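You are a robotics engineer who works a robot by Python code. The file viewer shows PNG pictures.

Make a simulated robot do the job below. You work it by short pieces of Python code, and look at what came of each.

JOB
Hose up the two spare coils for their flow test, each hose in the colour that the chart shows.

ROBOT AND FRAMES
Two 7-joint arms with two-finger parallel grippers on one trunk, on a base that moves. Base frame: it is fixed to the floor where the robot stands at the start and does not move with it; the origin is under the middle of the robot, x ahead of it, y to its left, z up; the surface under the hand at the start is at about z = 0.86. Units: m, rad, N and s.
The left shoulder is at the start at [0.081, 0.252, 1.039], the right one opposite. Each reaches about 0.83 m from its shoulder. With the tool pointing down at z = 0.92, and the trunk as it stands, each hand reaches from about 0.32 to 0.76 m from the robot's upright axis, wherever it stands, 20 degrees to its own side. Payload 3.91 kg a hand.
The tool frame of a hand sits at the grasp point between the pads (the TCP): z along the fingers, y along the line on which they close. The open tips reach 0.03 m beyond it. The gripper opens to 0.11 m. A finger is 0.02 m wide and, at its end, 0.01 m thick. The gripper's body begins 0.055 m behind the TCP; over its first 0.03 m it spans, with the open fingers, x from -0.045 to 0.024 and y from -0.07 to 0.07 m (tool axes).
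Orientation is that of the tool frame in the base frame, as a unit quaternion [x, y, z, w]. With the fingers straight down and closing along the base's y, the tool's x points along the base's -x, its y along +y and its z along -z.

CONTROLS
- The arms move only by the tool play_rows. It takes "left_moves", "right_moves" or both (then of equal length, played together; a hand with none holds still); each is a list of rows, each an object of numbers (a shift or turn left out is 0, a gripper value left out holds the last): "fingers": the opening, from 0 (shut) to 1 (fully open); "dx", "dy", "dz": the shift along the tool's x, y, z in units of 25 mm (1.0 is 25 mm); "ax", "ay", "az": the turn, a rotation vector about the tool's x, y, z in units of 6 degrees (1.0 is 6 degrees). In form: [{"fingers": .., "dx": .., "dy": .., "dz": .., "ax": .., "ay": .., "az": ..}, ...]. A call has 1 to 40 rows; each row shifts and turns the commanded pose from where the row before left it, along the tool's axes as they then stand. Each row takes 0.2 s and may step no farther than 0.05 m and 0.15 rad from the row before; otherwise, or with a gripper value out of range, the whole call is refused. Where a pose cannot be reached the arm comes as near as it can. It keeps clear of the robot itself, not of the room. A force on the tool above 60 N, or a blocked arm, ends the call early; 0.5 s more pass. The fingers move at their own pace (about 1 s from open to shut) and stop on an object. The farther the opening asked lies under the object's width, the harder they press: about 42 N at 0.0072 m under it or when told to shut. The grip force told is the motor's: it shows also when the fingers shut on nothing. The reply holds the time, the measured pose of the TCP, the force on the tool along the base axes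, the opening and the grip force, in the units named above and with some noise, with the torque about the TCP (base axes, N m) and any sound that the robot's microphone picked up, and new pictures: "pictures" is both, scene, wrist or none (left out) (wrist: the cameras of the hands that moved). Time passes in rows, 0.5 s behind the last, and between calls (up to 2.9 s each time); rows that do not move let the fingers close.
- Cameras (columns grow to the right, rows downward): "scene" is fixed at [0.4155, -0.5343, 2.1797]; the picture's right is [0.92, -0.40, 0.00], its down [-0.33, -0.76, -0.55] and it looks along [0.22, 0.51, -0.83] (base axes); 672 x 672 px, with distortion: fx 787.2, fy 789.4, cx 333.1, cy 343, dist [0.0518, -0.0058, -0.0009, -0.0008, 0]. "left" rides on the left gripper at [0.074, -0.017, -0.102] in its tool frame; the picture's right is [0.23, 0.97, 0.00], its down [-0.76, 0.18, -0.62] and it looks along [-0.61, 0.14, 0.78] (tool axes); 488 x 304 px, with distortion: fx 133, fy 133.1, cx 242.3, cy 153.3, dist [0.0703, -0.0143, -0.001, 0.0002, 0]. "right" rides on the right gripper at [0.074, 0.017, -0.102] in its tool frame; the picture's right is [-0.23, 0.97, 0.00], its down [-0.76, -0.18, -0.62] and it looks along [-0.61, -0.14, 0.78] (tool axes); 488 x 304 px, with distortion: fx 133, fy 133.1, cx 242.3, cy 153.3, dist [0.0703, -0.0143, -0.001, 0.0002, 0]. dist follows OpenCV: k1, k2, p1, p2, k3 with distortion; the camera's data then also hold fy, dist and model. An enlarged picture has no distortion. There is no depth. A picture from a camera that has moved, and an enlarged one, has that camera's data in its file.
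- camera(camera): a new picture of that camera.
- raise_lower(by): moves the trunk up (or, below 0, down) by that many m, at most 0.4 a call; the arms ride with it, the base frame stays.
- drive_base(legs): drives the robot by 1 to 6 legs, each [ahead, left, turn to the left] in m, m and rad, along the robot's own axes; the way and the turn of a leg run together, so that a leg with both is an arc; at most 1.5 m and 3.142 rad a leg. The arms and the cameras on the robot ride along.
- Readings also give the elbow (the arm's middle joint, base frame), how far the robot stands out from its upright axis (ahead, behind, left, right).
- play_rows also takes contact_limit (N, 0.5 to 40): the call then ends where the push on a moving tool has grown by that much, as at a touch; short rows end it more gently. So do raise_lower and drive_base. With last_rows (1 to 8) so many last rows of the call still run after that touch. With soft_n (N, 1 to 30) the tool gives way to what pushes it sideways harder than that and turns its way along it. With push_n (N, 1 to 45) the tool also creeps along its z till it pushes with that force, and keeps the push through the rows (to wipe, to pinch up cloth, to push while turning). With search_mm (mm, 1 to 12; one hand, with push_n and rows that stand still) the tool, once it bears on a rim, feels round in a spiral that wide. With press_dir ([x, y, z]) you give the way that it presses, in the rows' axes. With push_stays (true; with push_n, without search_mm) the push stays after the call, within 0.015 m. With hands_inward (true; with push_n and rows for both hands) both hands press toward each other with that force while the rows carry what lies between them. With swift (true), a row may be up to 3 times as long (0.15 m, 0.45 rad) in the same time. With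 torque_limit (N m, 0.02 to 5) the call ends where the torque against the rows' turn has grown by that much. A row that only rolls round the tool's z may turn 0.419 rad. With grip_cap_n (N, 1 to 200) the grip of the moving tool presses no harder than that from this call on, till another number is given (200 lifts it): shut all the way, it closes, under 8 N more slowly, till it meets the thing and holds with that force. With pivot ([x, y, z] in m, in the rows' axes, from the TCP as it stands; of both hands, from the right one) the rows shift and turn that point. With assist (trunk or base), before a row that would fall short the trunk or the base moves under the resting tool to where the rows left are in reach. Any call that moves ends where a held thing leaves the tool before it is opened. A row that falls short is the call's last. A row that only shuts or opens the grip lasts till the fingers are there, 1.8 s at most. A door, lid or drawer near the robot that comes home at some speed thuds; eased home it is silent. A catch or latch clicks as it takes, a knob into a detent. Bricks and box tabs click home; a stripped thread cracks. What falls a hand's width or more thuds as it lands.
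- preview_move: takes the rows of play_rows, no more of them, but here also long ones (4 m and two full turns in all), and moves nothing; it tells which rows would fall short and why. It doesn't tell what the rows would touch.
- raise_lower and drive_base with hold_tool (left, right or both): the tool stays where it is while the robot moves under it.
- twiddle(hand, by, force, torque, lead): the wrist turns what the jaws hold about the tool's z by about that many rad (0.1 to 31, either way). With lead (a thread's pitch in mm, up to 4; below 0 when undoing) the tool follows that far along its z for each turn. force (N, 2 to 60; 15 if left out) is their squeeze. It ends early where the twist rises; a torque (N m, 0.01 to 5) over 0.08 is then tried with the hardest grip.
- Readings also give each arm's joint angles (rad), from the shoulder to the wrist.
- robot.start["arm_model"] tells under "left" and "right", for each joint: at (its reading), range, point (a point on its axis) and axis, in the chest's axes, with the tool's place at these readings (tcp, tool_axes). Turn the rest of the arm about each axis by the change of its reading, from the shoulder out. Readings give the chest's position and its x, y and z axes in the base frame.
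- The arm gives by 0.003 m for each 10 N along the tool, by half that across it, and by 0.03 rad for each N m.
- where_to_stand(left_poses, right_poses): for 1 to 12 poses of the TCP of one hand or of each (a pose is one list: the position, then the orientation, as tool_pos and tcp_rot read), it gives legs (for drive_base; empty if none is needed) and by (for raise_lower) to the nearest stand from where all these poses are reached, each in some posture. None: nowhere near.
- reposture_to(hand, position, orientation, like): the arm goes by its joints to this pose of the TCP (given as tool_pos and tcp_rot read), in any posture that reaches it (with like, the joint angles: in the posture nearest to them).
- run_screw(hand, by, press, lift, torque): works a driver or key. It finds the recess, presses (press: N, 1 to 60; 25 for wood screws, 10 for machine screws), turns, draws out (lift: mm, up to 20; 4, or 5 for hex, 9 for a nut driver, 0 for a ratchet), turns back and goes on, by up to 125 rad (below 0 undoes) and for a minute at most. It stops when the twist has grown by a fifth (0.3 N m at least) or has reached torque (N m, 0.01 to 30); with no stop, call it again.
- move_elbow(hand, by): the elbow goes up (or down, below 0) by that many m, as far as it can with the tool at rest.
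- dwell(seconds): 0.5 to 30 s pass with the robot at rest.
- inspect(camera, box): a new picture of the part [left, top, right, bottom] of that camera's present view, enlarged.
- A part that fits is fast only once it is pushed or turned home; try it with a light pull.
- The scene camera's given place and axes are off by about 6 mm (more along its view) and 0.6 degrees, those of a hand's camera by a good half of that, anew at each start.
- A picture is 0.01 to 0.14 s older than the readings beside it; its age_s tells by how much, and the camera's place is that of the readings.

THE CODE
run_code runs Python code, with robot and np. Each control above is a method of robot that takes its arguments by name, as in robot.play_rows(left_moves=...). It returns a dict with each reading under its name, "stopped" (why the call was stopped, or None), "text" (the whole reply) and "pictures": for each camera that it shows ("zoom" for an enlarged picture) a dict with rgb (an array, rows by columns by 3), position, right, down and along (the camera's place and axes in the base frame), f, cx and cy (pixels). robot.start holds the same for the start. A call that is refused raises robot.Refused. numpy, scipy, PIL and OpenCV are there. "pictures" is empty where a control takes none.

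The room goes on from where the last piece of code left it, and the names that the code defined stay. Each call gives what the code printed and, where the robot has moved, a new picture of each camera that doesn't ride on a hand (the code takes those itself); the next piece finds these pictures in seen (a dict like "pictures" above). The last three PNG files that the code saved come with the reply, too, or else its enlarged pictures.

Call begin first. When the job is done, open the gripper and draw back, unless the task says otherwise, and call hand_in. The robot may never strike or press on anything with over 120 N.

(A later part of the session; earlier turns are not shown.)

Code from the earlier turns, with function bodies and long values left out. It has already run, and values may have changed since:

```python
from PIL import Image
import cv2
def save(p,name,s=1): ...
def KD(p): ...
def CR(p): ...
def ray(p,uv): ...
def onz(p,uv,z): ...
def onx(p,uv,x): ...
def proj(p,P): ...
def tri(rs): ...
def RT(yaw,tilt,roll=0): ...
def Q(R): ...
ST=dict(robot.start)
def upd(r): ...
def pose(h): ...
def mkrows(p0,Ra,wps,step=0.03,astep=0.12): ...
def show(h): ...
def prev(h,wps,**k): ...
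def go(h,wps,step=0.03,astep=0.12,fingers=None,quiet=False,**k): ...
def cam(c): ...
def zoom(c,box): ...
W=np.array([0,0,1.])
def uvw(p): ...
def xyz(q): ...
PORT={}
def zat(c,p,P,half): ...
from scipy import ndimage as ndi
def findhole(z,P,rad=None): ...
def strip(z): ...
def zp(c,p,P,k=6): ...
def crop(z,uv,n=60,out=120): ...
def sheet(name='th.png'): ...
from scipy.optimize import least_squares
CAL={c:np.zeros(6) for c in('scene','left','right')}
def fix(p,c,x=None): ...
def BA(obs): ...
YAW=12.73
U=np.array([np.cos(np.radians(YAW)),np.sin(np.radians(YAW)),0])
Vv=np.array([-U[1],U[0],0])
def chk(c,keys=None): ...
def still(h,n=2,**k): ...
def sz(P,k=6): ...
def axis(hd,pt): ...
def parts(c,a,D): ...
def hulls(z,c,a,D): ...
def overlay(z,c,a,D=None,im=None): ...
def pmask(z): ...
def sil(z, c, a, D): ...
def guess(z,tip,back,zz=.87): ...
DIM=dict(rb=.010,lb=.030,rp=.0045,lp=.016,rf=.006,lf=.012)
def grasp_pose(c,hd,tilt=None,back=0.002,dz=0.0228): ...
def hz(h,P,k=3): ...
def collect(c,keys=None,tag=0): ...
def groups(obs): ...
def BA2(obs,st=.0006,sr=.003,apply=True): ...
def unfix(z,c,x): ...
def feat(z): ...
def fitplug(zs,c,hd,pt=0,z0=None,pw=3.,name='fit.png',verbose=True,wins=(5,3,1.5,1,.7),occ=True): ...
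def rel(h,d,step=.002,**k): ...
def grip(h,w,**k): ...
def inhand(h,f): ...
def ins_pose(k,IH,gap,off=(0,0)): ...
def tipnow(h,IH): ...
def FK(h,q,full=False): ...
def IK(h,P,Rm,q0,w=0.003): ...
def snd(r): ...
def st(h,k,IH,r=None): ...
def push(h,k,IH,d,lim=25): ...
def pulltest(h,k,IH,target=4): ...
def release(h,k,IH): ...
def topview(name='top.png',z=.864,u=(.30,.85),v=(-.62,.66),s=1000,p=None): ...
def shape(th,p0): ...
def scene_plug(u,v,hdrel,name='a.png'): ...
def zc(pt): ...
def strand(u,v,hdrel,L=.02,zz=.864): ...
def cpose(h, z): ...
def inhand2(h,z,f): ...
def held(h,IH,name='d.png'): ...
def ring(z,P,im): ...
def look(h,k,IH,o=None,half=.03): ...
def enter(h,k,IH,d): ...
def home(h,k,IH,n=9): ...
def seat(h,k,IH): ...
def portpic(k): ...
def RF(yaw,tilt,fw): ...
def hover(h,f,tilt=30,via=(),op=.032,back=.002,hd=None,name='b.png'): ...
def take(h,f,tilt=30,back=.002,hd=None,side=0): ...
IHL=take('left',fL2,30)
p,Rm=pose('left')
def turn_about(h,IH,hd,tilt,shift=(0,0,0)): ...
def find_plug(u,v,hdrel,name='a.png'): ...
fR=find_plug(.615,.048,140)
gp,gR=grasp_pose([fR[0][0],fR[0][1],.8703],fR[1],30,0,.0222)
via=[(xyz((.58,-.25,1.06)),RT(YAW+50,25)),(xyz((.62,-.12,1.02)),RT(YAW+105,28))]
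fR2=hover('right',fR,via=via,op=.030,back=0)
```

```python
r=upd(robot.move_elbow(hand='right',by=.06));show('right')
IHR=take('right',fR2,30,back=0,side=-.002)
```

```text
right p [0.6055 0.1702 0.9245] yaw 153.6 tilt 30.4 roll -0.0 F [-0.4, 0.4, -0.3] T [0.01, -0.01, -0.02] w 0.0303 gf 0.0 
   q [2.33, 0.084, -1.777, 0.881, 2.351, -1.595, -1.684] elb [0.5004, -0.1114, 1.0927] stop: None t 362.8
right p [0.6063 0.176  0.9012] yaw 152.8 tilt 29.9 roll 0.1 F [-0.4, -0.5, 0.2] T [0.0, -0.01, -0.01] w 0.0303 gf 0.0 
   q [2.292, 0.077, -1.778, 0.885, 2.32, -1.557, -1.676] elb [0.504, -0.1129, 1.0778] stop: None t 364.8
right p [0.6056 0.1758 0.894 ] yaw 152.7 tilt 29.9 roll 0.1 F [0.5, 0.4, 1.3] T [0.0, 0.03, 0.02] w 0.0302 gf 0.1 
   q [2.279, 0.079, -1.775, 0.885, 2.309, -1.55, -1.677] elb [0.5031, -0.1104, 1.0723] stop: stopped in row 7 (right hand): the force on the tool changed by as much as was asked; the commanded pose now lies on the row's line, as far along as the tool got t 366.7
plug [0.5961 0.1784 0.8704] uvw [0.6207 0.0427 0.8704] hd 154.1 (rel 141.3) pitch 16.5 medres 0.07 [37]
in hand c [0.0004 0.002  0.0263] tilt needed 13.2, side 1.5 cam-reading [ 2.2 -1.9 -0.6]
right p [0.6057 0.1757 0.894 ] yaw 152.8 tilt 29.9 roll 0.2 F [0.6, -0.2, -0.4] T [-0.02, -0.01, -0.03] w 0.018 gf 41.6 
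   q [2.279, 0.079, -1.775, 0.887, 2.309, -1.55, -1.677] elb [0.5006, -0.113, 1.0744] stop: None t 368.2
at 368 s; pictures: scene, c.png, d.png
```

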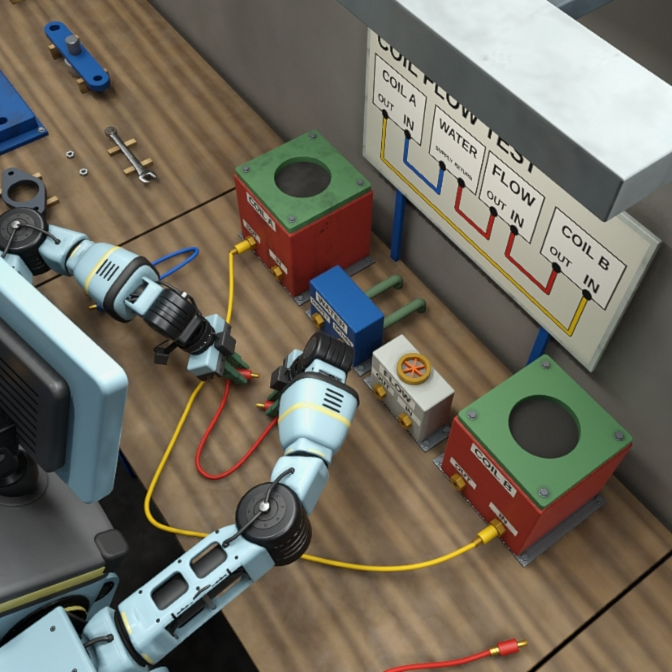

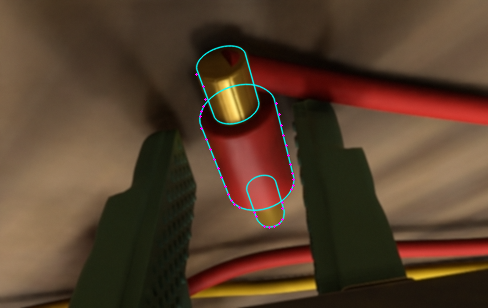

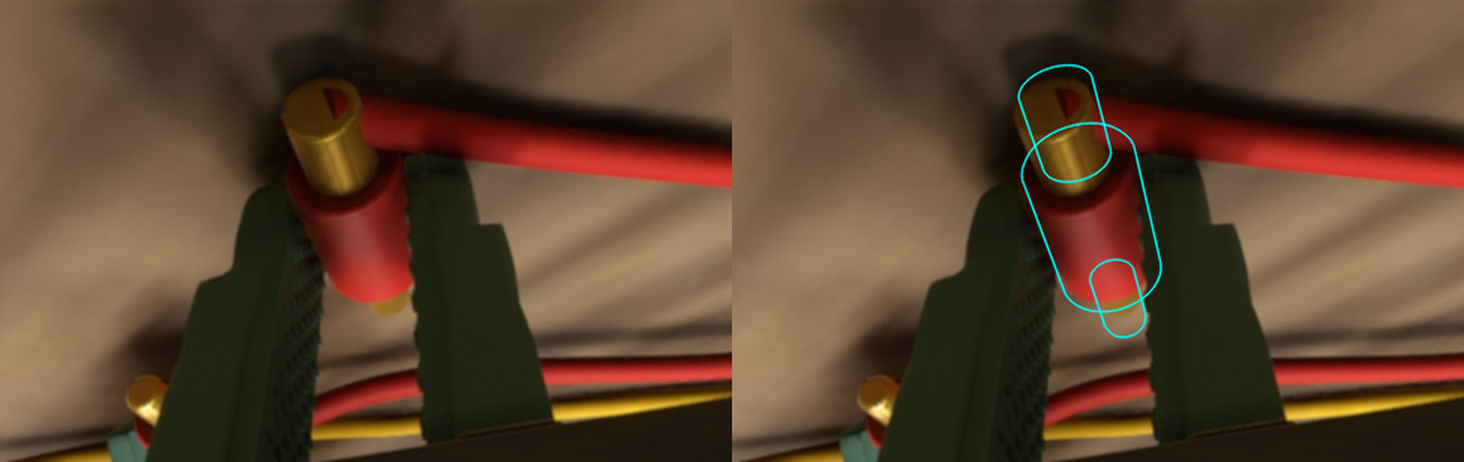

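```python
p,Rm=pose('right')
w=[(p+xyz((0,-.02,.02)),None),(xyz((.63,-.06,.925)),RT(YAW+100,28)),(xyz((.62,-.08,.93)),RT(YAW+35,28))]
prev('right',w);go('right',w,step=.012,astep=.08)
go('left',[(xyz((.62,.13,.93)),RT(YAW-35,30))],step=.012);still('left');still('right')
def sideview(h,o,IH,k=6):
    p,Rm=pose(h);z=hz(o,p+Rm@IH[0],k);return z
zr=sideview('right','left',IHR);zl=sideview('left','right',IHL)
ims=[]
for h,z,I in(('right',zr,IHR),('left',zl,IHL)):
    p,Rm=pose(h);ims.append(np.hstack([z['rgb'],overlay(z,p+Rm@I[0],Rm@I[1])]))
Image.fromarray(np.vstack(ims)).resize((1464,924),Image.LANCZOS).save('a.png')
```

```text
every row is in reach
right p [0.6238 0.0591 0.9306] yaw 47.5 tilt 28.3 roll 0.2 F [-0.5, 0.0, 0.2] T [0.0, 0.0, 0.01] w 0.018 gf 42.5 
   q [2.632, 0.609, -2.011, 1.871, 1.604, -0.911, 0.665] elb [0.4705, -0.2958, 1.1666] stop: None t 374.1
left p [0.5763 0.2634 0.9303] yaw -22.4 tilt 30.2 roll -0.1 F [0.4, -0.9, -0.5] T [0.02, 0.04, -0.02] w 0.0185 gf 41.5 
   q [2.367, 0.668, -1.679, 1.892, 1.419, -1.115, 0.677] elb [0.2944, 0.5374, 1.0964] stop: None t 375.0
at 376 s; pictures: scene, a.png
```

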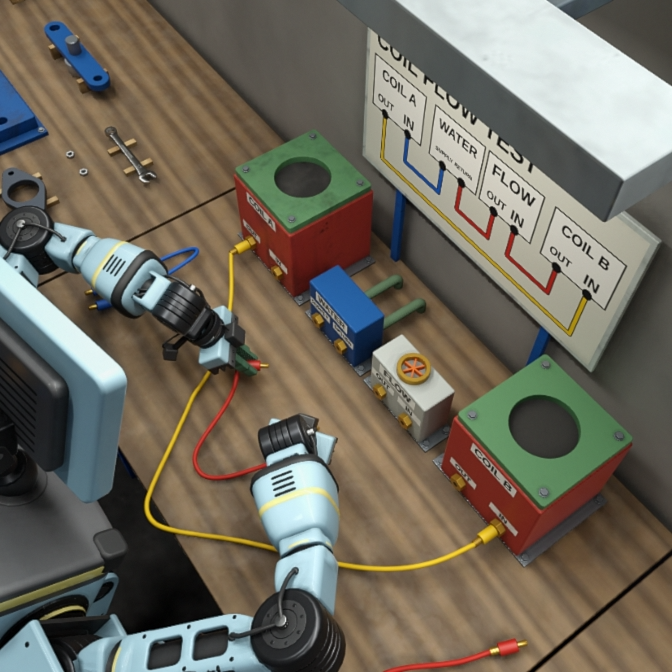

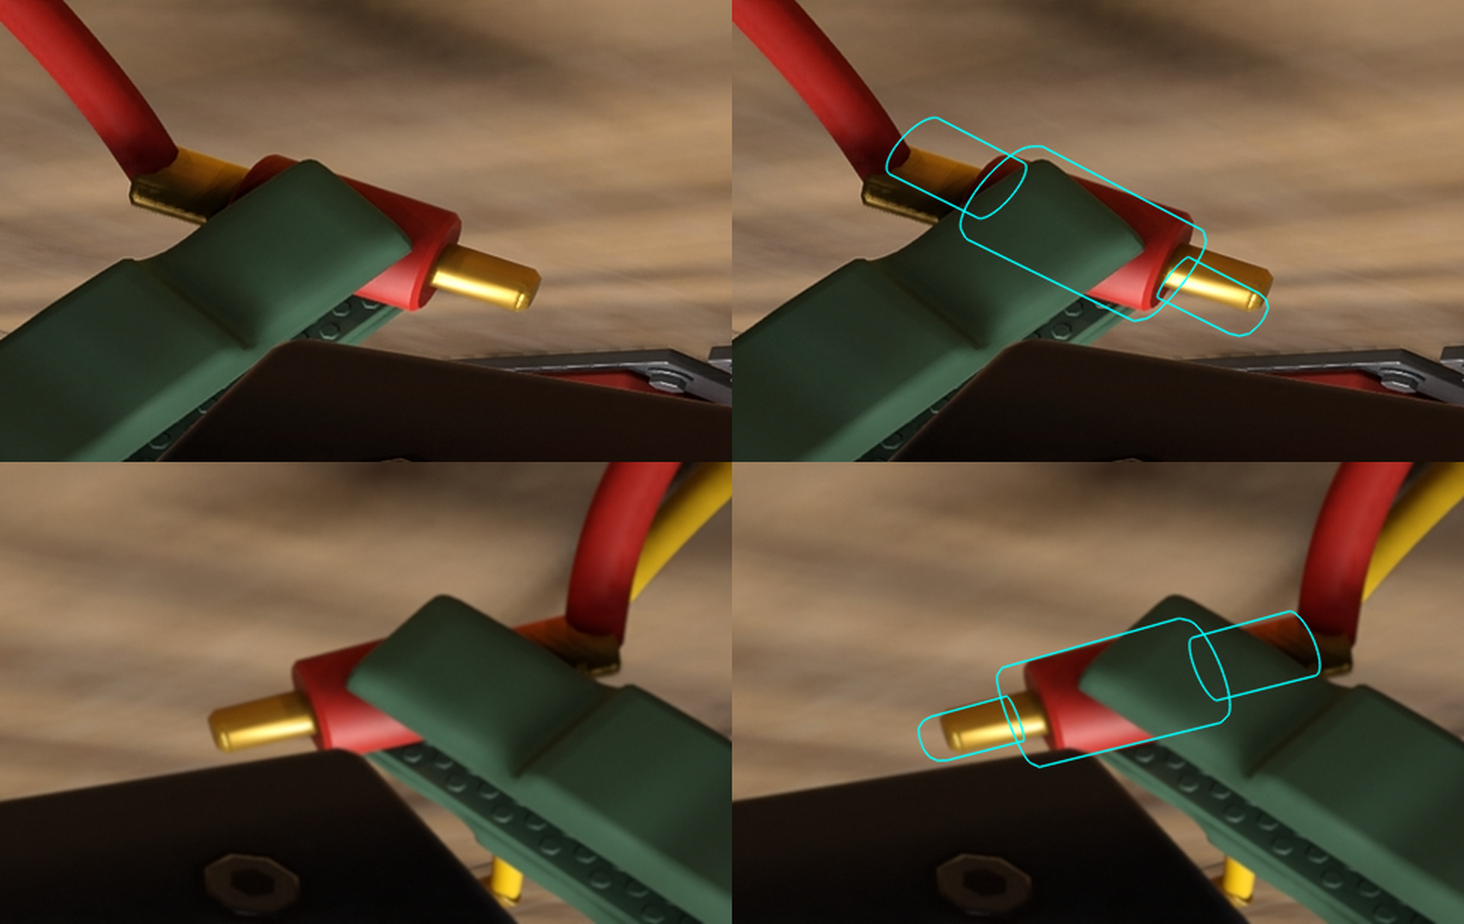

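```python
def edges(z,F,cc,a,win):
    f,gr=F;s=z['f']/((cc-z['position'])@z['along']);uv=proj(z,sil(z,cc,a,DIM));H=hulls(z,cc,a,DIM);idx=[];tg=[];nn=[]
    sdist=lambda p:max(cv2.pointPolygonTest(h,(float(p[0]),float(p[1])),True) for h in H)
    for i,p in enumerate(uv):
        if sdist(p)>0.0005*s or not(3<p[0]<f.shape[1]-4 and 3<p[1]<f.shape[0]-4):continue
        n=-np.array([sdist(p+[1,0])-sdist(p-[1,0]),sdist(p+[0,1])-sdist(p-[0,1])]);n/=np.linalg.norm(n)+1e-9
        t=np.arange(-win*s/1000-2,win*s/1000+2.01,.5);q=p+np.outer(t,n)
        pr=ndi.map_coordinates(f,[q[:,1],q[:,0]],order=1,mode='nearest');g=pr[:-4]-pr[4:];j=np.argmax(g)
        if g[j]<0.03:continue
        qi=np.clip(np.round(q[j+2]).astype(int),0,[f.shape[1]-1,f.shape[0]-1])
        if gr[qi[1],qi[0]]:continue
        idx.append(i);tg.append(q[j+2]);nn.append(n)
    return idx,np.array(tg).reshape(-1,2),np.array(nn).reshape(-1,2),s
def fit_held(h,IH,others,t0=None,name='fit.png',wins=(3,3,2,1.5,1,.7)):
    p,Rm=pose(h);z0=hz(h,p+Rm@IH[0],4);p,Rm=cpose(h,z0)
    zs=[z0]+[sz(p+Rm@IH[0]) if o=='scene' else hz(o,p+Rm@IH[0],6) for o in others];F=[feat(z) for z in zs]
    t=np.arctan2(IH[1][2],-IH[1][0]) if t0 is None else np.radians(t0)
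    x=np.r_[IH[0][0],0,IH[0][2],t/50,np.zeros(3*len(others))];x0=x.copy()
    def un(x,i):
        off=x[4+3*(i-1):4+3*i] if i else 0
        return p+Rm@x[:3]+off,Rm@np.array([-np.cos(x[3]*50),0,np.sin(x[3]*50)])
    for win in wins:
        T=[edges(z,f,*un(x,i),win if i else min(win,2)) for i,(z,f) in enumerate(zip(zs,F))];fs=max(.15,win/5)
        def res(x):
            r=[]
            for i,(z,(idx,tg,nn,s)) in enumerate(zip(zs,T)): r+=list(((proj(z,sil(z,*un(x,i),DIM))[idx]-tg)*nn).sum(1)/s*1000)
            return np.r_[r,x[4:]/.002*fs,x[1]/.0003*fs,(x[[0,2]]-x0[[0,2]])/.002*fs]
        s=least_squares(res,x,loss='soft_l1' if win>2 else 'cauchy',f_scale=fs,x_scale=.001);x=s.x
    ims=[]
    for i,(z,t) in enumerate(zip(zs,T)):
        cc,a=un(x,i);im=overlay(z,cc,a)
        for q in t[1]:cv2.circle(im,(int(round(q[0])),int(round(q[1]))),1,(255,0,255),-1)
        ims.append(crop(dict(rgb=im),proj(z,cc),.04*t[3],520))
    Image.fromarray(np.hstack(ims)).save(name)
    print(h,'in hand',x[:3],'tilt %.1f'%np.degrees(x[3]*50),'offs',x[4:],'res %.2f'%np.median(abs(s.fun)),[len(t[0]) for t in T])
    return x[:3].copy(),np.array([-np.cos(x[3]*50),0,np.sin(x[3]*50)])
IHR=fit_held('right',IHR,['left'],t0=22,name='a.png')
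IHL=fit_held('left',IHL,['right','scene'],name='b.png')
```

```text
right in hand [ 0.0008 -0.0004  0.0266] tilt 24.4 offs [ 0.0005 -0.0025  0.0012] res 0.13 [25, 39]
left in hand [-0.0022 -0.0004  0.0249] tilt 31.3 offs [-0.0003  0.0065 -0.0014 -0.001   0.0017 -0.0002] res 0.11 [30, 30, 24]
at 376 s; pictures: a.png, b.png
```

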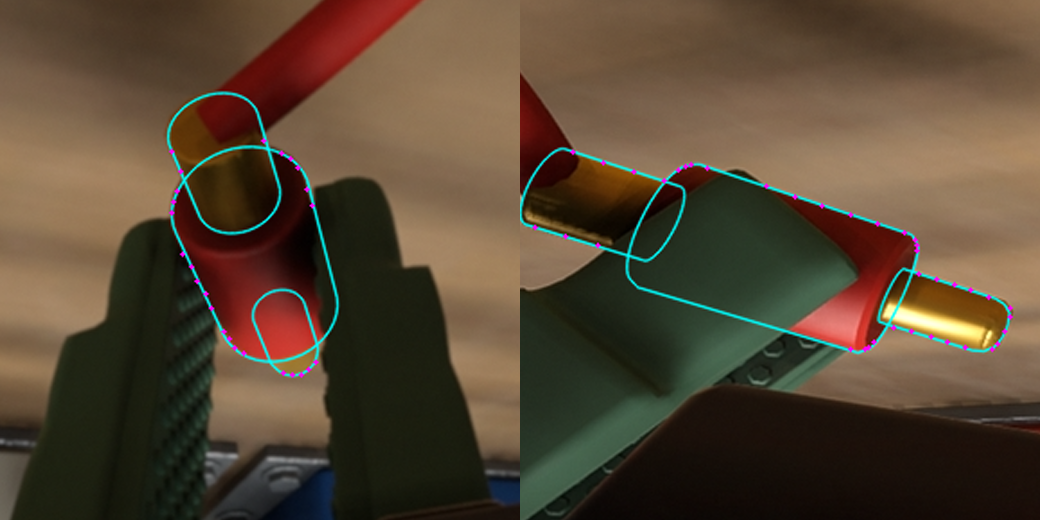

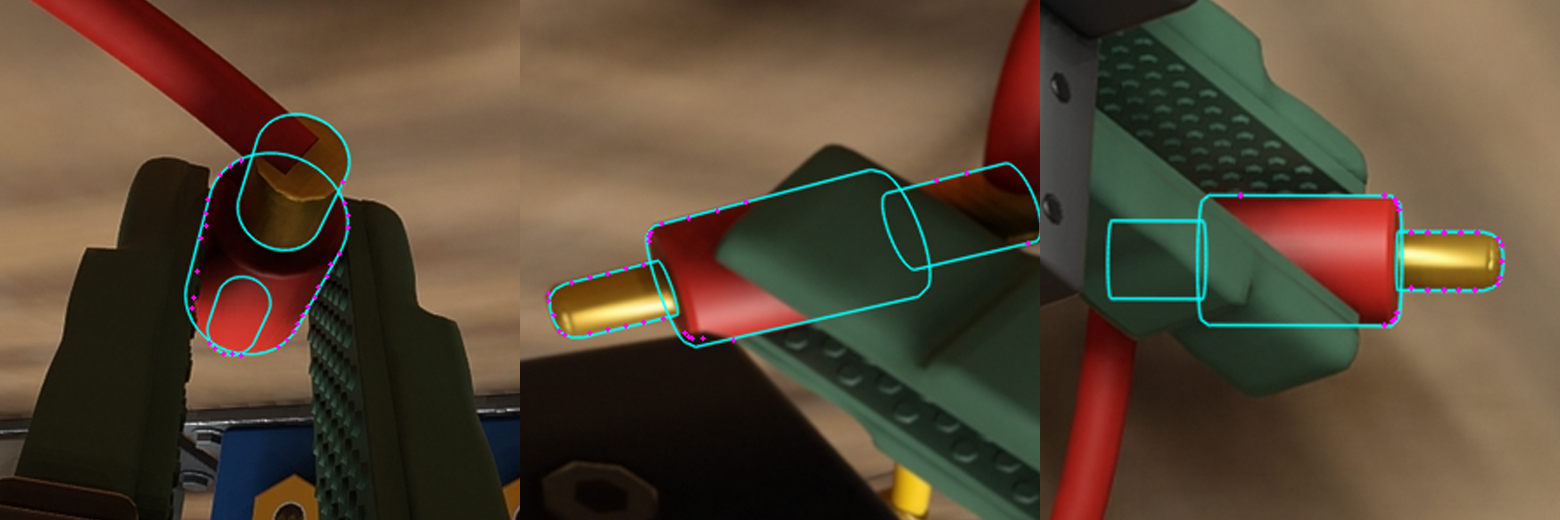

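```python
go('left',[(xyz((.66,.125,.94)),RT(YAW-45,30))],step=.012)
p1,R1=ins_pose('FO',IHR,.035)
go('right',[(p1-U*.03,R1),(p1,R1)],step=.012,astep=.08)
p1,R1=ins_pose('FO',IHR,.012)
go('right',[(p1,R1)],step=.005,contact_limit=4);still('right');show('right')
zs=look('right','FO',IHR,'left')
```

```text
left p [0.6167 0.2666 0.9403] yaw -32.2 tilt 29.8 roll -0.4 F [-0.4, -0.9, -0.5] T [0.01, -0.05, 0.01] w 0.0185 gf 42.0 
   q [2.327, 0.606, -1.625, 1.669, 1.569, -1.103, 0.311] elb [0.3088, 0.5251, 1.0914] stop: None t 377.2
right p [0.7052 0.0959 0.9288] yaw 12.7 tilt 24.5 roll -0.1 F [0.0, -0.4, 0.2] T [0.01, 0.0, 0.01] w 0.018 gf 42.4 
   q [2.566, 0.293, -2.035, 1.41, 1.635, -1.108, 1.107] elb [0.491, -0.192, 1.1605] stop: None t 380.0
right p [0.7308 0.1012 0.9306] yaw 12.7 tilt 24.5 roll -0.1 F [-0.7, -0.5, -0.5] T [0.0, 0.01, 0.03] w 0.018 gf 41.9 
   q [2.525, 0.257, -2.012, 1.276, 1.656, -1.122, 1.014] elb [0.4943, -0.1772, 1.1519] stop: None t 381.4
right p [0.7305 0.1012 0.9305] yaw 12.7 tilt 24.5 roll -0.1 F [-0.8, -0.6, -0.3] T [0.01, -0.01, 0.02] w 0.018 gf 42.2 
   q [2.525, 0.257, -2.012, 1.278, 1.655, -1.121, 1.016] elb [0.4943, -0.1772, 1.1519] stop: None t 381.9
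tip-port reading [-11.   -0.5   0.7] by cam place [-10.4  -0.7   1.7]
at 382 s; pictures: scene, look.png
```

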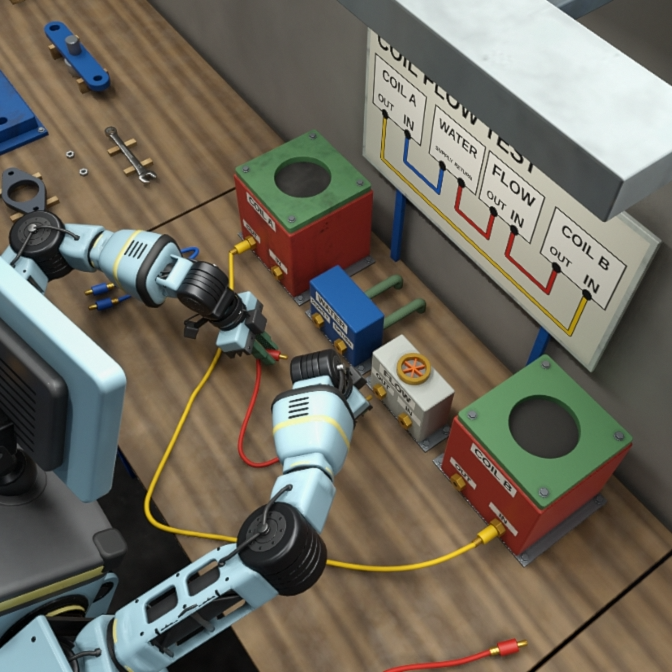

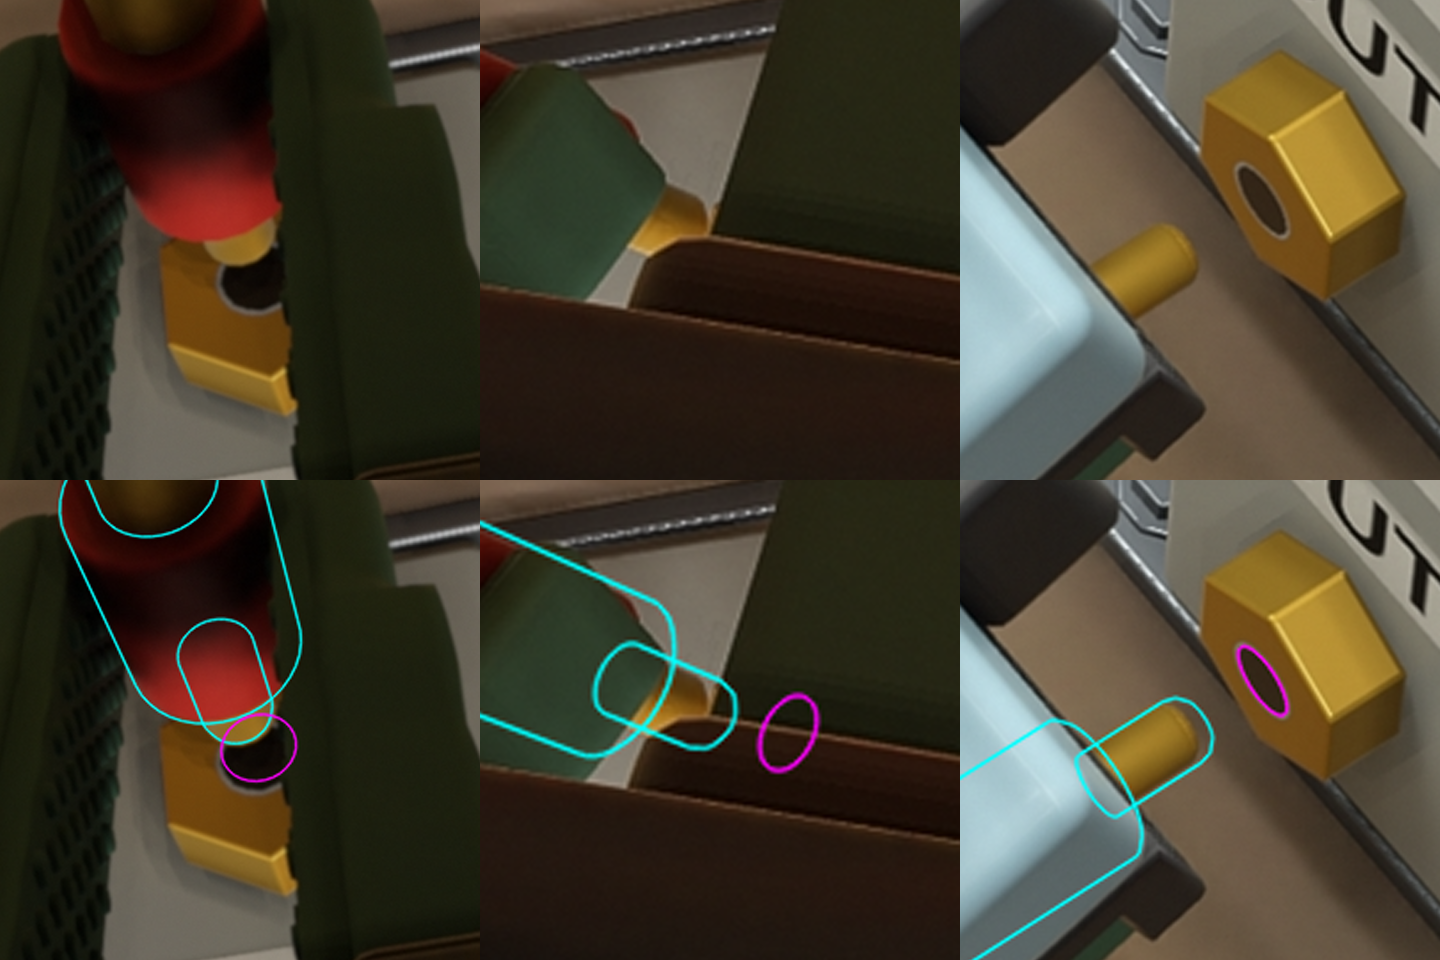

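```python
def pulltest(h,k,IH,target=3):
    for i in range(16):
        F=uvw(ST[h+'_wrist_force'])[0]
        if F>target:break
        p,Rm=pose(h);d=.003 if F<-9 else .0012
        r=go(h,[(p-U*d,None)],step=.0015,quiet=True);st(h,k,IH,r)
        if uvw(tipnow(h,IH)-PORT[k])[0]<.008:print('came loose');break
def plug_in(h,k,IH,d,corr=(0,0)):
    r=rel(h,U*d+Vv*corr[0]+W*corr[1],step=.002,contact_limit=8) if corr==(0,0) else (rel(h,Vv*corr[0]+W*corr[1]),rel(h,U*d,step=.002,contact_limit=8))[1]
    st(h,k,IH,r)
    if r['stopped']: print('blocked at entry');return False
    sn=home(h,k,IH);print('snap',sn)
    if sn: seat(h,k,IH);pulltest(h,k,IH)
    return sn
ok=plug_in('right','FO',IHR,.018,(0,-.0005))
zs=look('right','FO',IHR)
```

```text
right p [0.7291 0.1009 0.9302] yaw 12.7 tilt 24.5 roll -0.1 F [0.4, -0.8, 0.3] T [-0.02, 0.02, 0.02] w 0.018 gf 41.7 
   q [2.524, 0.257, -2.012, 1.278, 1.653, -1.121, 1.018] elb [0.4935, -0.1764, 1.1491] stop: None t 382.3
right p [0.7468 0.1053 0.9288] yaw 12.8 tilt 24.3 roll 0.1 F [-3.7, -0.5, -0.5] T [0.04, 0.11, 0.02] w 0.018 gf 42.1 
   q [2.487, 0.222, -1.993, 1.164, 1.67, -1.133, 0.939] elb [0.4964, -0.1659, 1.139] stop: None t 384.6
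tip-port [ 5.7  0.  -1.2] F uvw [-3.7  0.3 -0.5] T [0.06 0.1  0.02] []
tip-port [ 7.  -1.4  0.6] F uvw [-3.9  0.1 -0.2] T [0.   0.11 0.  ] []
tip-port [10.8  0.5 -1. ] F uvw [-3.9 -0.8  0.3] T [ 0.03  0.13 -0.03] []
tip-port [11.4 -0.7 -0.2] F uvw [-9.5 -1.5  0.2] T [-0.01  0.24 -0.05] []
tip-port [13.3 -0.6 -0.3] F uvw [-14.4  -0.4   0.4] T [-0.04  0.37 -0.06] []
tip-port [16.8 -0.7 -0.8] F uvw [-11.9  -0.6   0.1] T [0.01 0.28 0.01] ['heard: snap']
tip-port [17. -1. -1.] F uvw [-19.7  -1.2  -0.9] T [ 0.02  0.48 -0.03] []
snap True
tip-port [17.  -0.9 -0.2] F uvw [-23.7  -2.7   0.1] T [-0.02  0.59 -0.05] []
tip-port [17.1 -0.9 -0.2] F uvw [-16.7  -0.6  -1.2] T [-0.03  0.47 -0.08] []
tip-port [17.1 -0.9  0.1] F uvw [-9.1  1.1 -0.7] T [-0.04  0.28 -0.04] []
tip-port [17.1 -0.8  0.2] F uvw [-2.5  0.8 -1. ] T [0.01 0.12 0.  ] []
tip-port [16.9 -1.9 -0.3] F uvw [ 2.1  1.5 -0.9] T [ 0.02 -0.    0.02] []
tip-port [17.  -1.9 -0.2] F uvw [ 2.   1.8 -0.7] T [0.02 0.02 0.03] []
tip-port [17.  -1.7 -0.1] F uvw [ 7.4  1.2 -2.3] T [ 0.   -0.07  0.03] []
tip-port reading [17.  -1.7 -0.1] by cam place [18.5 -1.4 -0.6]
at 393 s; pictures: scene, look.png
```

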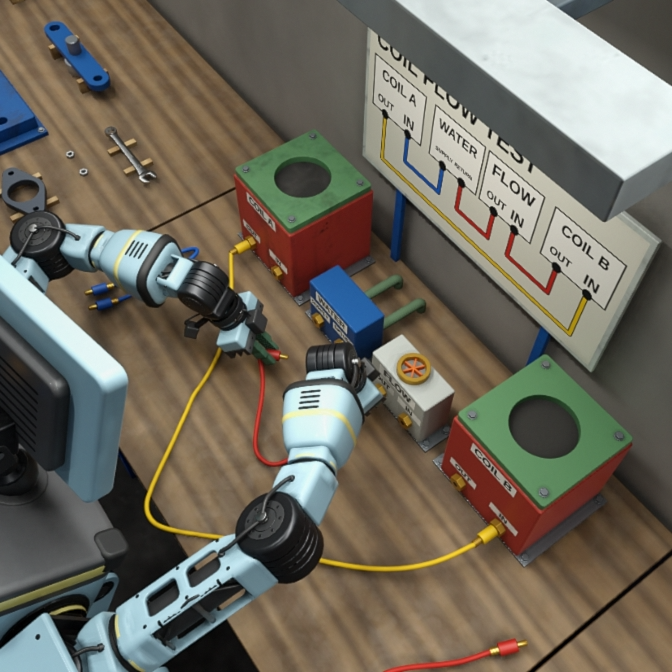

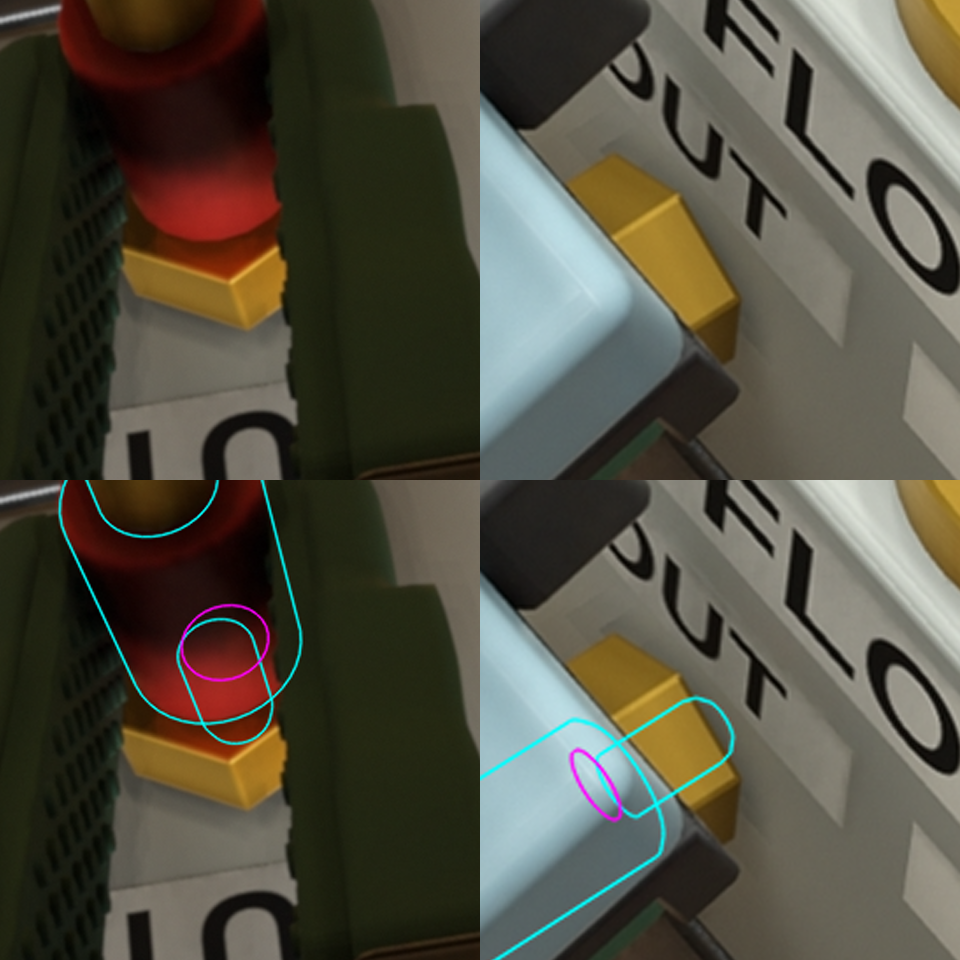

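```python
release('right','FO',IHR)
go('right',[(xyz((.60,-.36,1.08)),RT(YAW,26))])
p1,R1=ins_pose('WR',IHL,.035)
w=[(p1-U*.03,R1),(p1,R1)]
r=prev('left',w+[(p1+U*.065,R1)])
if 'every row' in r['text']:
    go('left',w,step=.012,astep=.08)
    p1,R1=ins_pose('WR',IHL,.014)
    go('left',[(p1,R1)],step=.005,contact_limit=4);still('left');show('left')
    zs=look('left','WR',IHL)
```

```text
right p [0.7582 0.1059 0.9298] yaw 12.8 tilt 24.5 roll 0.0 F [0.5, 2.6, -2.8] T [0.04, -0.03, 0.04] w 0.018 gf 42.0 
   q [2.484, 0.197, -2.002, 1.1, 1.695, -1.127, 0.895] elb [0.5006, -0.1571, 1.1392] stop: None t 392.9
tip-port [17.1 -1.9 -0. ] F uvw [ 1.1  2.4 -2.8] T [ 0.03 -0.04  0.04] 
right p [0.7569 0.1062 0.931 ] yaw 12.8 tilt 24.5 roll -0.1 F [-0.5, -0.1, 0.1] T [-0.04, -0.01, 0.01] w 0.0359 gf 0.0 
   q [2.485, 0.199, -2.0, 1.105, 1.695, -1.129, 0.899] elb [0.4954, -0.1598, 1.1389] stop: None t 393.9
right p [0.7036 0.0939 1.0231] yaw 12.8 tilt 24.5 roll 0.1 F [0.1, -0.5, 0.1] T [0.02, 0.02, 0.0] w 0.0359 gf 0.0 
   q [2.674, 0.293, -1.936, 1.319, 1.749, -1.269, 0.983] elb [0.4758, -0.1934, 1.1915] stop: None t 396.3
right p [ 0.6636 -0.2189  1.0812] yaw 12.7 tilt 25.8 roll -0.2 F [0.3, 0.1, -0.4] T [0.01, -0.04, 0.01] w 0.0359 gf 0.0 
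   q [2.658, 1.129, -1.581, 1.751, 1.597, -1.609, 0.625] elb [0.3851, -0.4385, 1.1252] stop: None t 399.0
every row is in reach
left p [0.6753 0.2176 0.9247] yaw 12.4 tilt 31.7 roll 0.3 F [0.5, -0.5, 0.0] T [0.0, 0.03, 0.03] w 0.0185 gf 41.8 
   q [2.367, 0.241, -1.754, 1.421, 1.272, -1.272, 1.246] elb [0.3733, 0.4254, 1.1082] stop: None t 402.0
left p [0.6942 0.2209 0.9243] yaw 12.9 tilt 31.3 roll -0.0 F [0.4, -0.4, -0.8] T [0.01, 0.0, 0.0] w 0.0185 gf 41.4 
   q [2.347, 0.208, -1.74, 1.319, 1.285, -1.262, 1.187] elb [0.3789, 0.4106, 1.1041] stop: None t 403.5
left p [0.6953 0.2216 0.9256] yaw 12.8 tilt 31.3 roll -0.1 F [0.1, 0.4, 0.2] T [0.02, 0.01, -0.01] w 0.0185 gf 41.5 
   q [2.347, 0.209, -1.74, 1.318, 1.286, -1.262, 1.185] elb [0.3772, 0.4114, 1.1045] stop: None t 404.0
tip-port reading [-14.2   0.6   0.1] by cam place [-15.2  -0.8  -0.3]
at 404 s; pictures: scene, look.png
```

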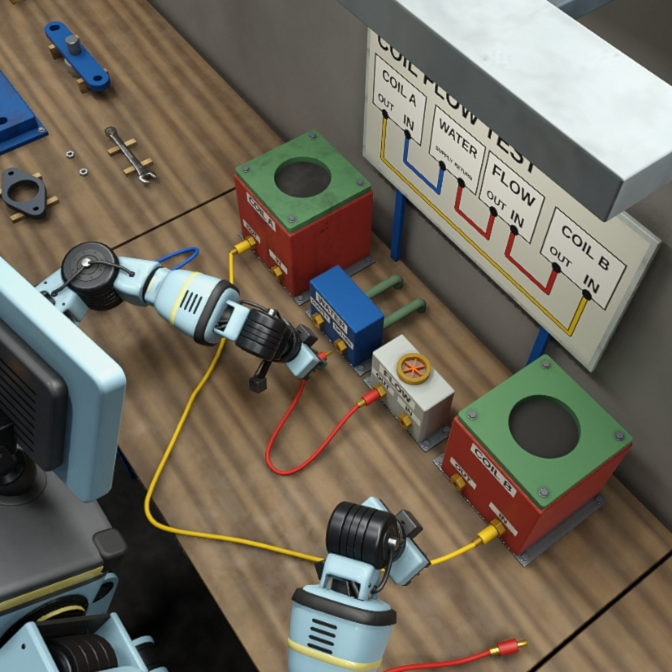

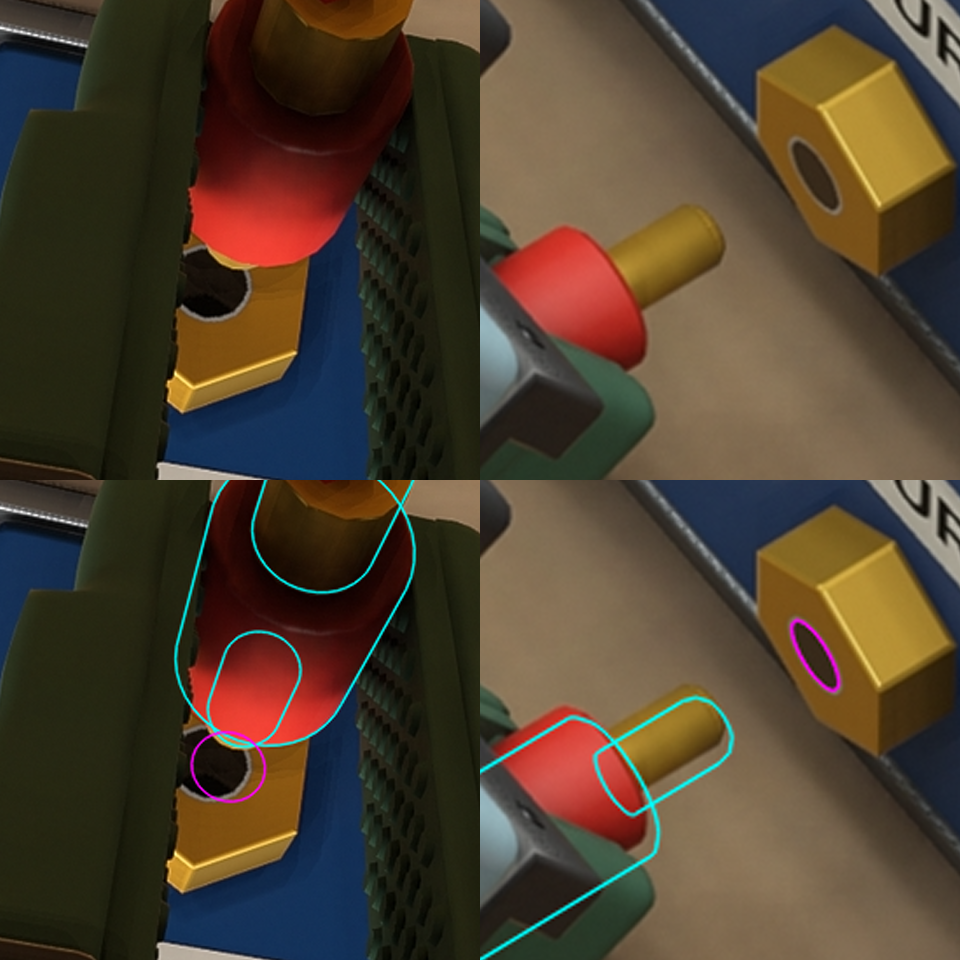

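```python
ok=plug_in('left','WR',IHL,.021,(-.0012,0))
zs=look('left','WR',IHL)
```

```text
left p [0.6951 0.2199 0.9259] yaw 13.0 tilt 31.3 roll -0.1 F [0.5, -0.7, -0.6] T [0.03, 0.04, -0.03] w 0.0185 gf 41.9 
   q [2.347, 0.204, -1.738, 1.312, 1.286, -1.262, 1.185] elb [0.3777, 0.4127, 1.1045] stop: None t 404.5
left p [0.7138 0.2248 0.9273] yaw 13.0 tilt 31.1 roll -0.0 F [-3.3, -0.4, -0.8] T [0.0, 0.06, 0.09] w 0.0185 gf 41.9 
   q [2.328, 0.166, -1.726, 1.197, 1.299, -1.248, 1.108] elb [0.3824, 0.4023, 1.1001] stop: None t 407.0
tip-port [ 4.4 -0.2  1.6] F uvw [-3.3  0.3 -0.8] T [0.01 0.06 0.09] []
tip-port [ 5.5 -1.3 -0.2] F uvw [-5.9  2.5  0.1] T [0.05 0.15 0.08] []
tip-port [10.7 -1.   0.5] F uvw [-4.9  0.3  0.6] T [0.02 0.09 0.04] []
tip-port [11.8 -0.8 -1.1] F uvw [-10.1   0.6   2.6] T [0.   0.1  0.03] []
tip-port [12.2 -1.  -1.4] F uvw [-14.3   3.    0.2] T [0.02 0.29 0.11] []
tip-port [16.2 -1.  -0.2] F uvw [-12.9   1.5   0.4] T [0.04 0.24 0.11] ['heard: snap']
tip-port [16.2 -1.  -0.1] F uvw [-19.    2.9   1.6] T [0.05 0.25 0.08] []
snap True
tip-port [16.2 -0.9 -0.2] F uvw [-25.2   4.7  -0.3] T [0.08 0.27 0.11] []
tip-port [16.2 -0.9 -0.3] F uvw [-17.6   1.8   0.1] T [0.04 0.28 0.06] []
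tip-port [16.2 -1.  -0.2] F uvw [-10.1   1.5   2.1] T [0.06 0.11 0.04] []
tip-port [16.2 -1.  -0.2] F uvw [-2.6  1.4 -0.5] T [-0.    0.03  0.05] []
tip-port [16.2 -0.9 -0.2] F uvw [-0.1  0.6  0. ] T [ 0.05 -0.01  0.01] []
tip-port [16.2 -1.  -0.2] F uvw [ 2.1 -1.2 -0.3] T [ 0.01 -0.12 -0.03] []
tip-port [16.9 -2.2  0.3] F uvw [ 6.  -2.5 -0.1] T [-0.06 -0.11 -0.07] []
tip-port reading [16.9 -2.2  0.3] by cam place [16.5 -1.5  1.1]
at 415 s; pictures: scene, look.png
```

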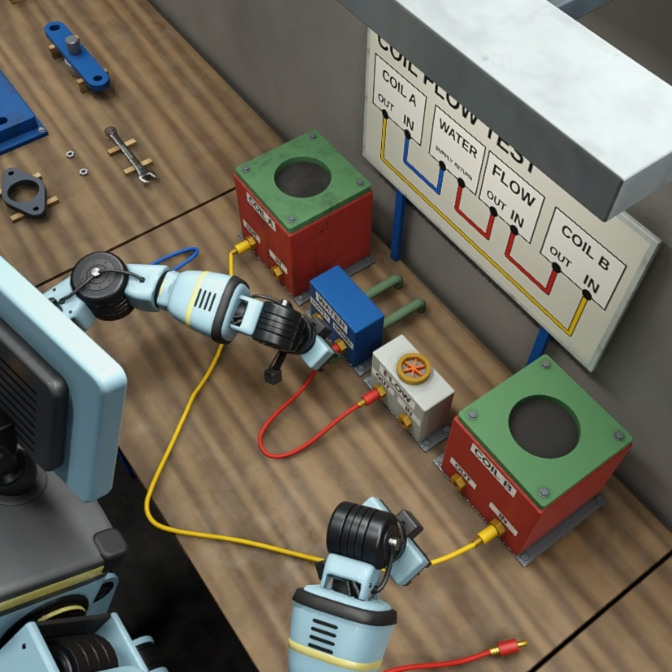

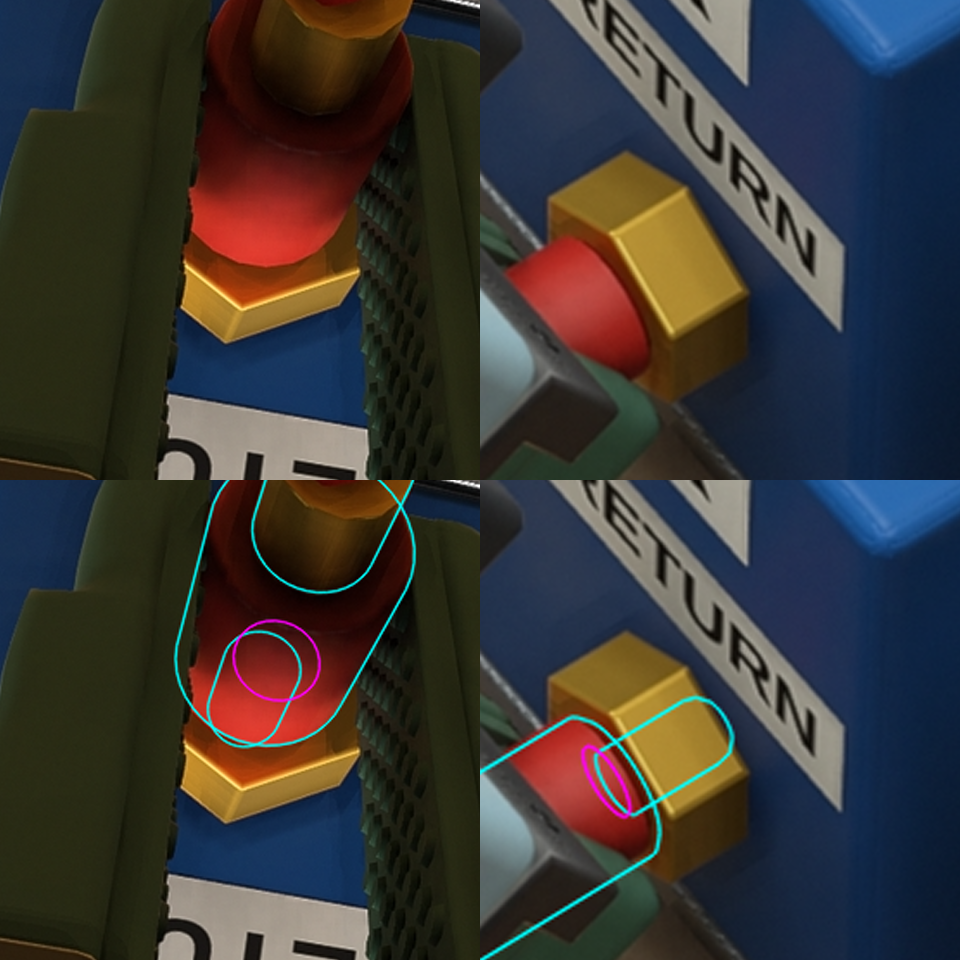

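```python
release('left','WR',IHL)
go('left',[(xyz((.56,.24,1.10)),RT(YAW,26))])
go('right',[(xyz((.54,-.22,1.10)),RT(YAW,24))])
topview('a.png')
r=upd(robot.drive_base(legs=[[0,-.46,0]]));print(r['stopped'],ST['robot x, y, heading'],uvw(ST['robot x, y, heading'][:2]+[0]));show('right');show('left')
go('right',[(xyz((.56,-.60,1.02)),RT(YAW,15))]);still('right')
pr=fix(cam('right'),'right');save(pr,'b.png',2)
```

```text
left p [0.7262 0.2257 0.9256] yaw 13.0 tilt 31.4 roll -0.1 F [0.0, -0.3, 0.9] T [0.04, -0.1, 0.0] w 0.0185 gf 41.8 
   q [2.313, 0.145, -1.71, 1.134, 1.29, -1.241, 1.065] elb [0.3843, 0.3971, 1.0937] stop: None t 415.1
tip-port [16.9 -2.1  0.2] F uvw [-0.1 -0.3  0.9] T [ 0.02 -0.11  0.  ] 
left p [0.7259 0.2259 0.9258] yaw 13.0 tilt 31.4 roll -0.1 F [0.4, -0.2, 0.4] T [0.01, 0.0, -0.01] w 0.0367 gf 0.0 
   q [2.313, 0.148, -1.71, 1.141, 1.29, -1.241, 1.068] elb [0.3838, 0.3938, 1.0916] stop: None t 416.1
left p [0.6673 0.2139 1.0156] yaw 12.9 tilt 31.2 roll 0.1 F [-0.1, -0.2, -0.5] T [-0.03, 0.0, 0.01] w 0.0367 gf 0.0 
   q [2.491, 0.229, -1.66, 1.37, 1.398, -1.401, 1.168] elb [0.3627, 0.4179, 1.1505] stop: None t 418.5
left p [0.4935 0.3563 1.0979] yaw 12.7 tilt 26.4 roll -0.1 F [-0.5, 0.0, 0.3] T [0.02, 0.0, 0.0] w 0.0367 gf 0.0 
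   q [2.693, 0.817, -1.522, 1.934, 1.663, -1.648, 1.121] elb [0.2291, 0.562, 1.1726] stop: None t 420.8
right p [ 0.5774 -0.0985  1.0979] yaw 12.8 tilt 24.2 roll 0.2 F [-0.8, -0.8, -0.1] T [-0.03, 0.03, 0.03] w 0.0359 gf 0.0 
   q [2.672, 0.932, -1.466, 1.979, 1.7, -1.712, 1.061] elb [0.4206, -0.3924, 1.1588] stop: None t 422.5
None [0.1477, -0.4095, 0.219] [ 0.0538 -0.432   0.    ]
right p [ 0.678  -0.5489  1.0984] yaw 12.5 tilt 24.2 roll 0.3 F [0.4, 0.3, -0.8] T [0.01, -0.05, -0.01] w 0.0359 gf 0.0 
   q [2.672, 0.934, -1.464, 1.979, 1.702, -1.712, 1.059] elb [0.5186, -0.8384, 1.1574] stop: None t 426.9
left p [ 0.5968 -0.0929  1.0993] yaw 12.5 tilt 26.3 roll -0.1 F [-0.5, 0.0, -0.6] T [0.02, -0.01, 0.0] w 0.0367 gf 0.0 
   q [2.693, 0.815, -1.524, 1.932, 1.663, -1.649, 1.121] elb [0.3287, 0.1173, 1.1714] stop: None t 426.9
right p [ 0.6779 -0.4591  1.0214] yaw 12.9 tilt 15.0 roll 0.0 F [-0.4, 0.1, 0.0] T [-0.03, -0.03, 0.0] w 0.0359 gf 0.0 
   q [2.531, 0.695, -1.545, 1.906, 1.689, -1.635, 1.211] elb [0.5703, -0.7687, 1.149] stop: None t 428.1
at 429 s; pictures: scene, a.png, b.png
```

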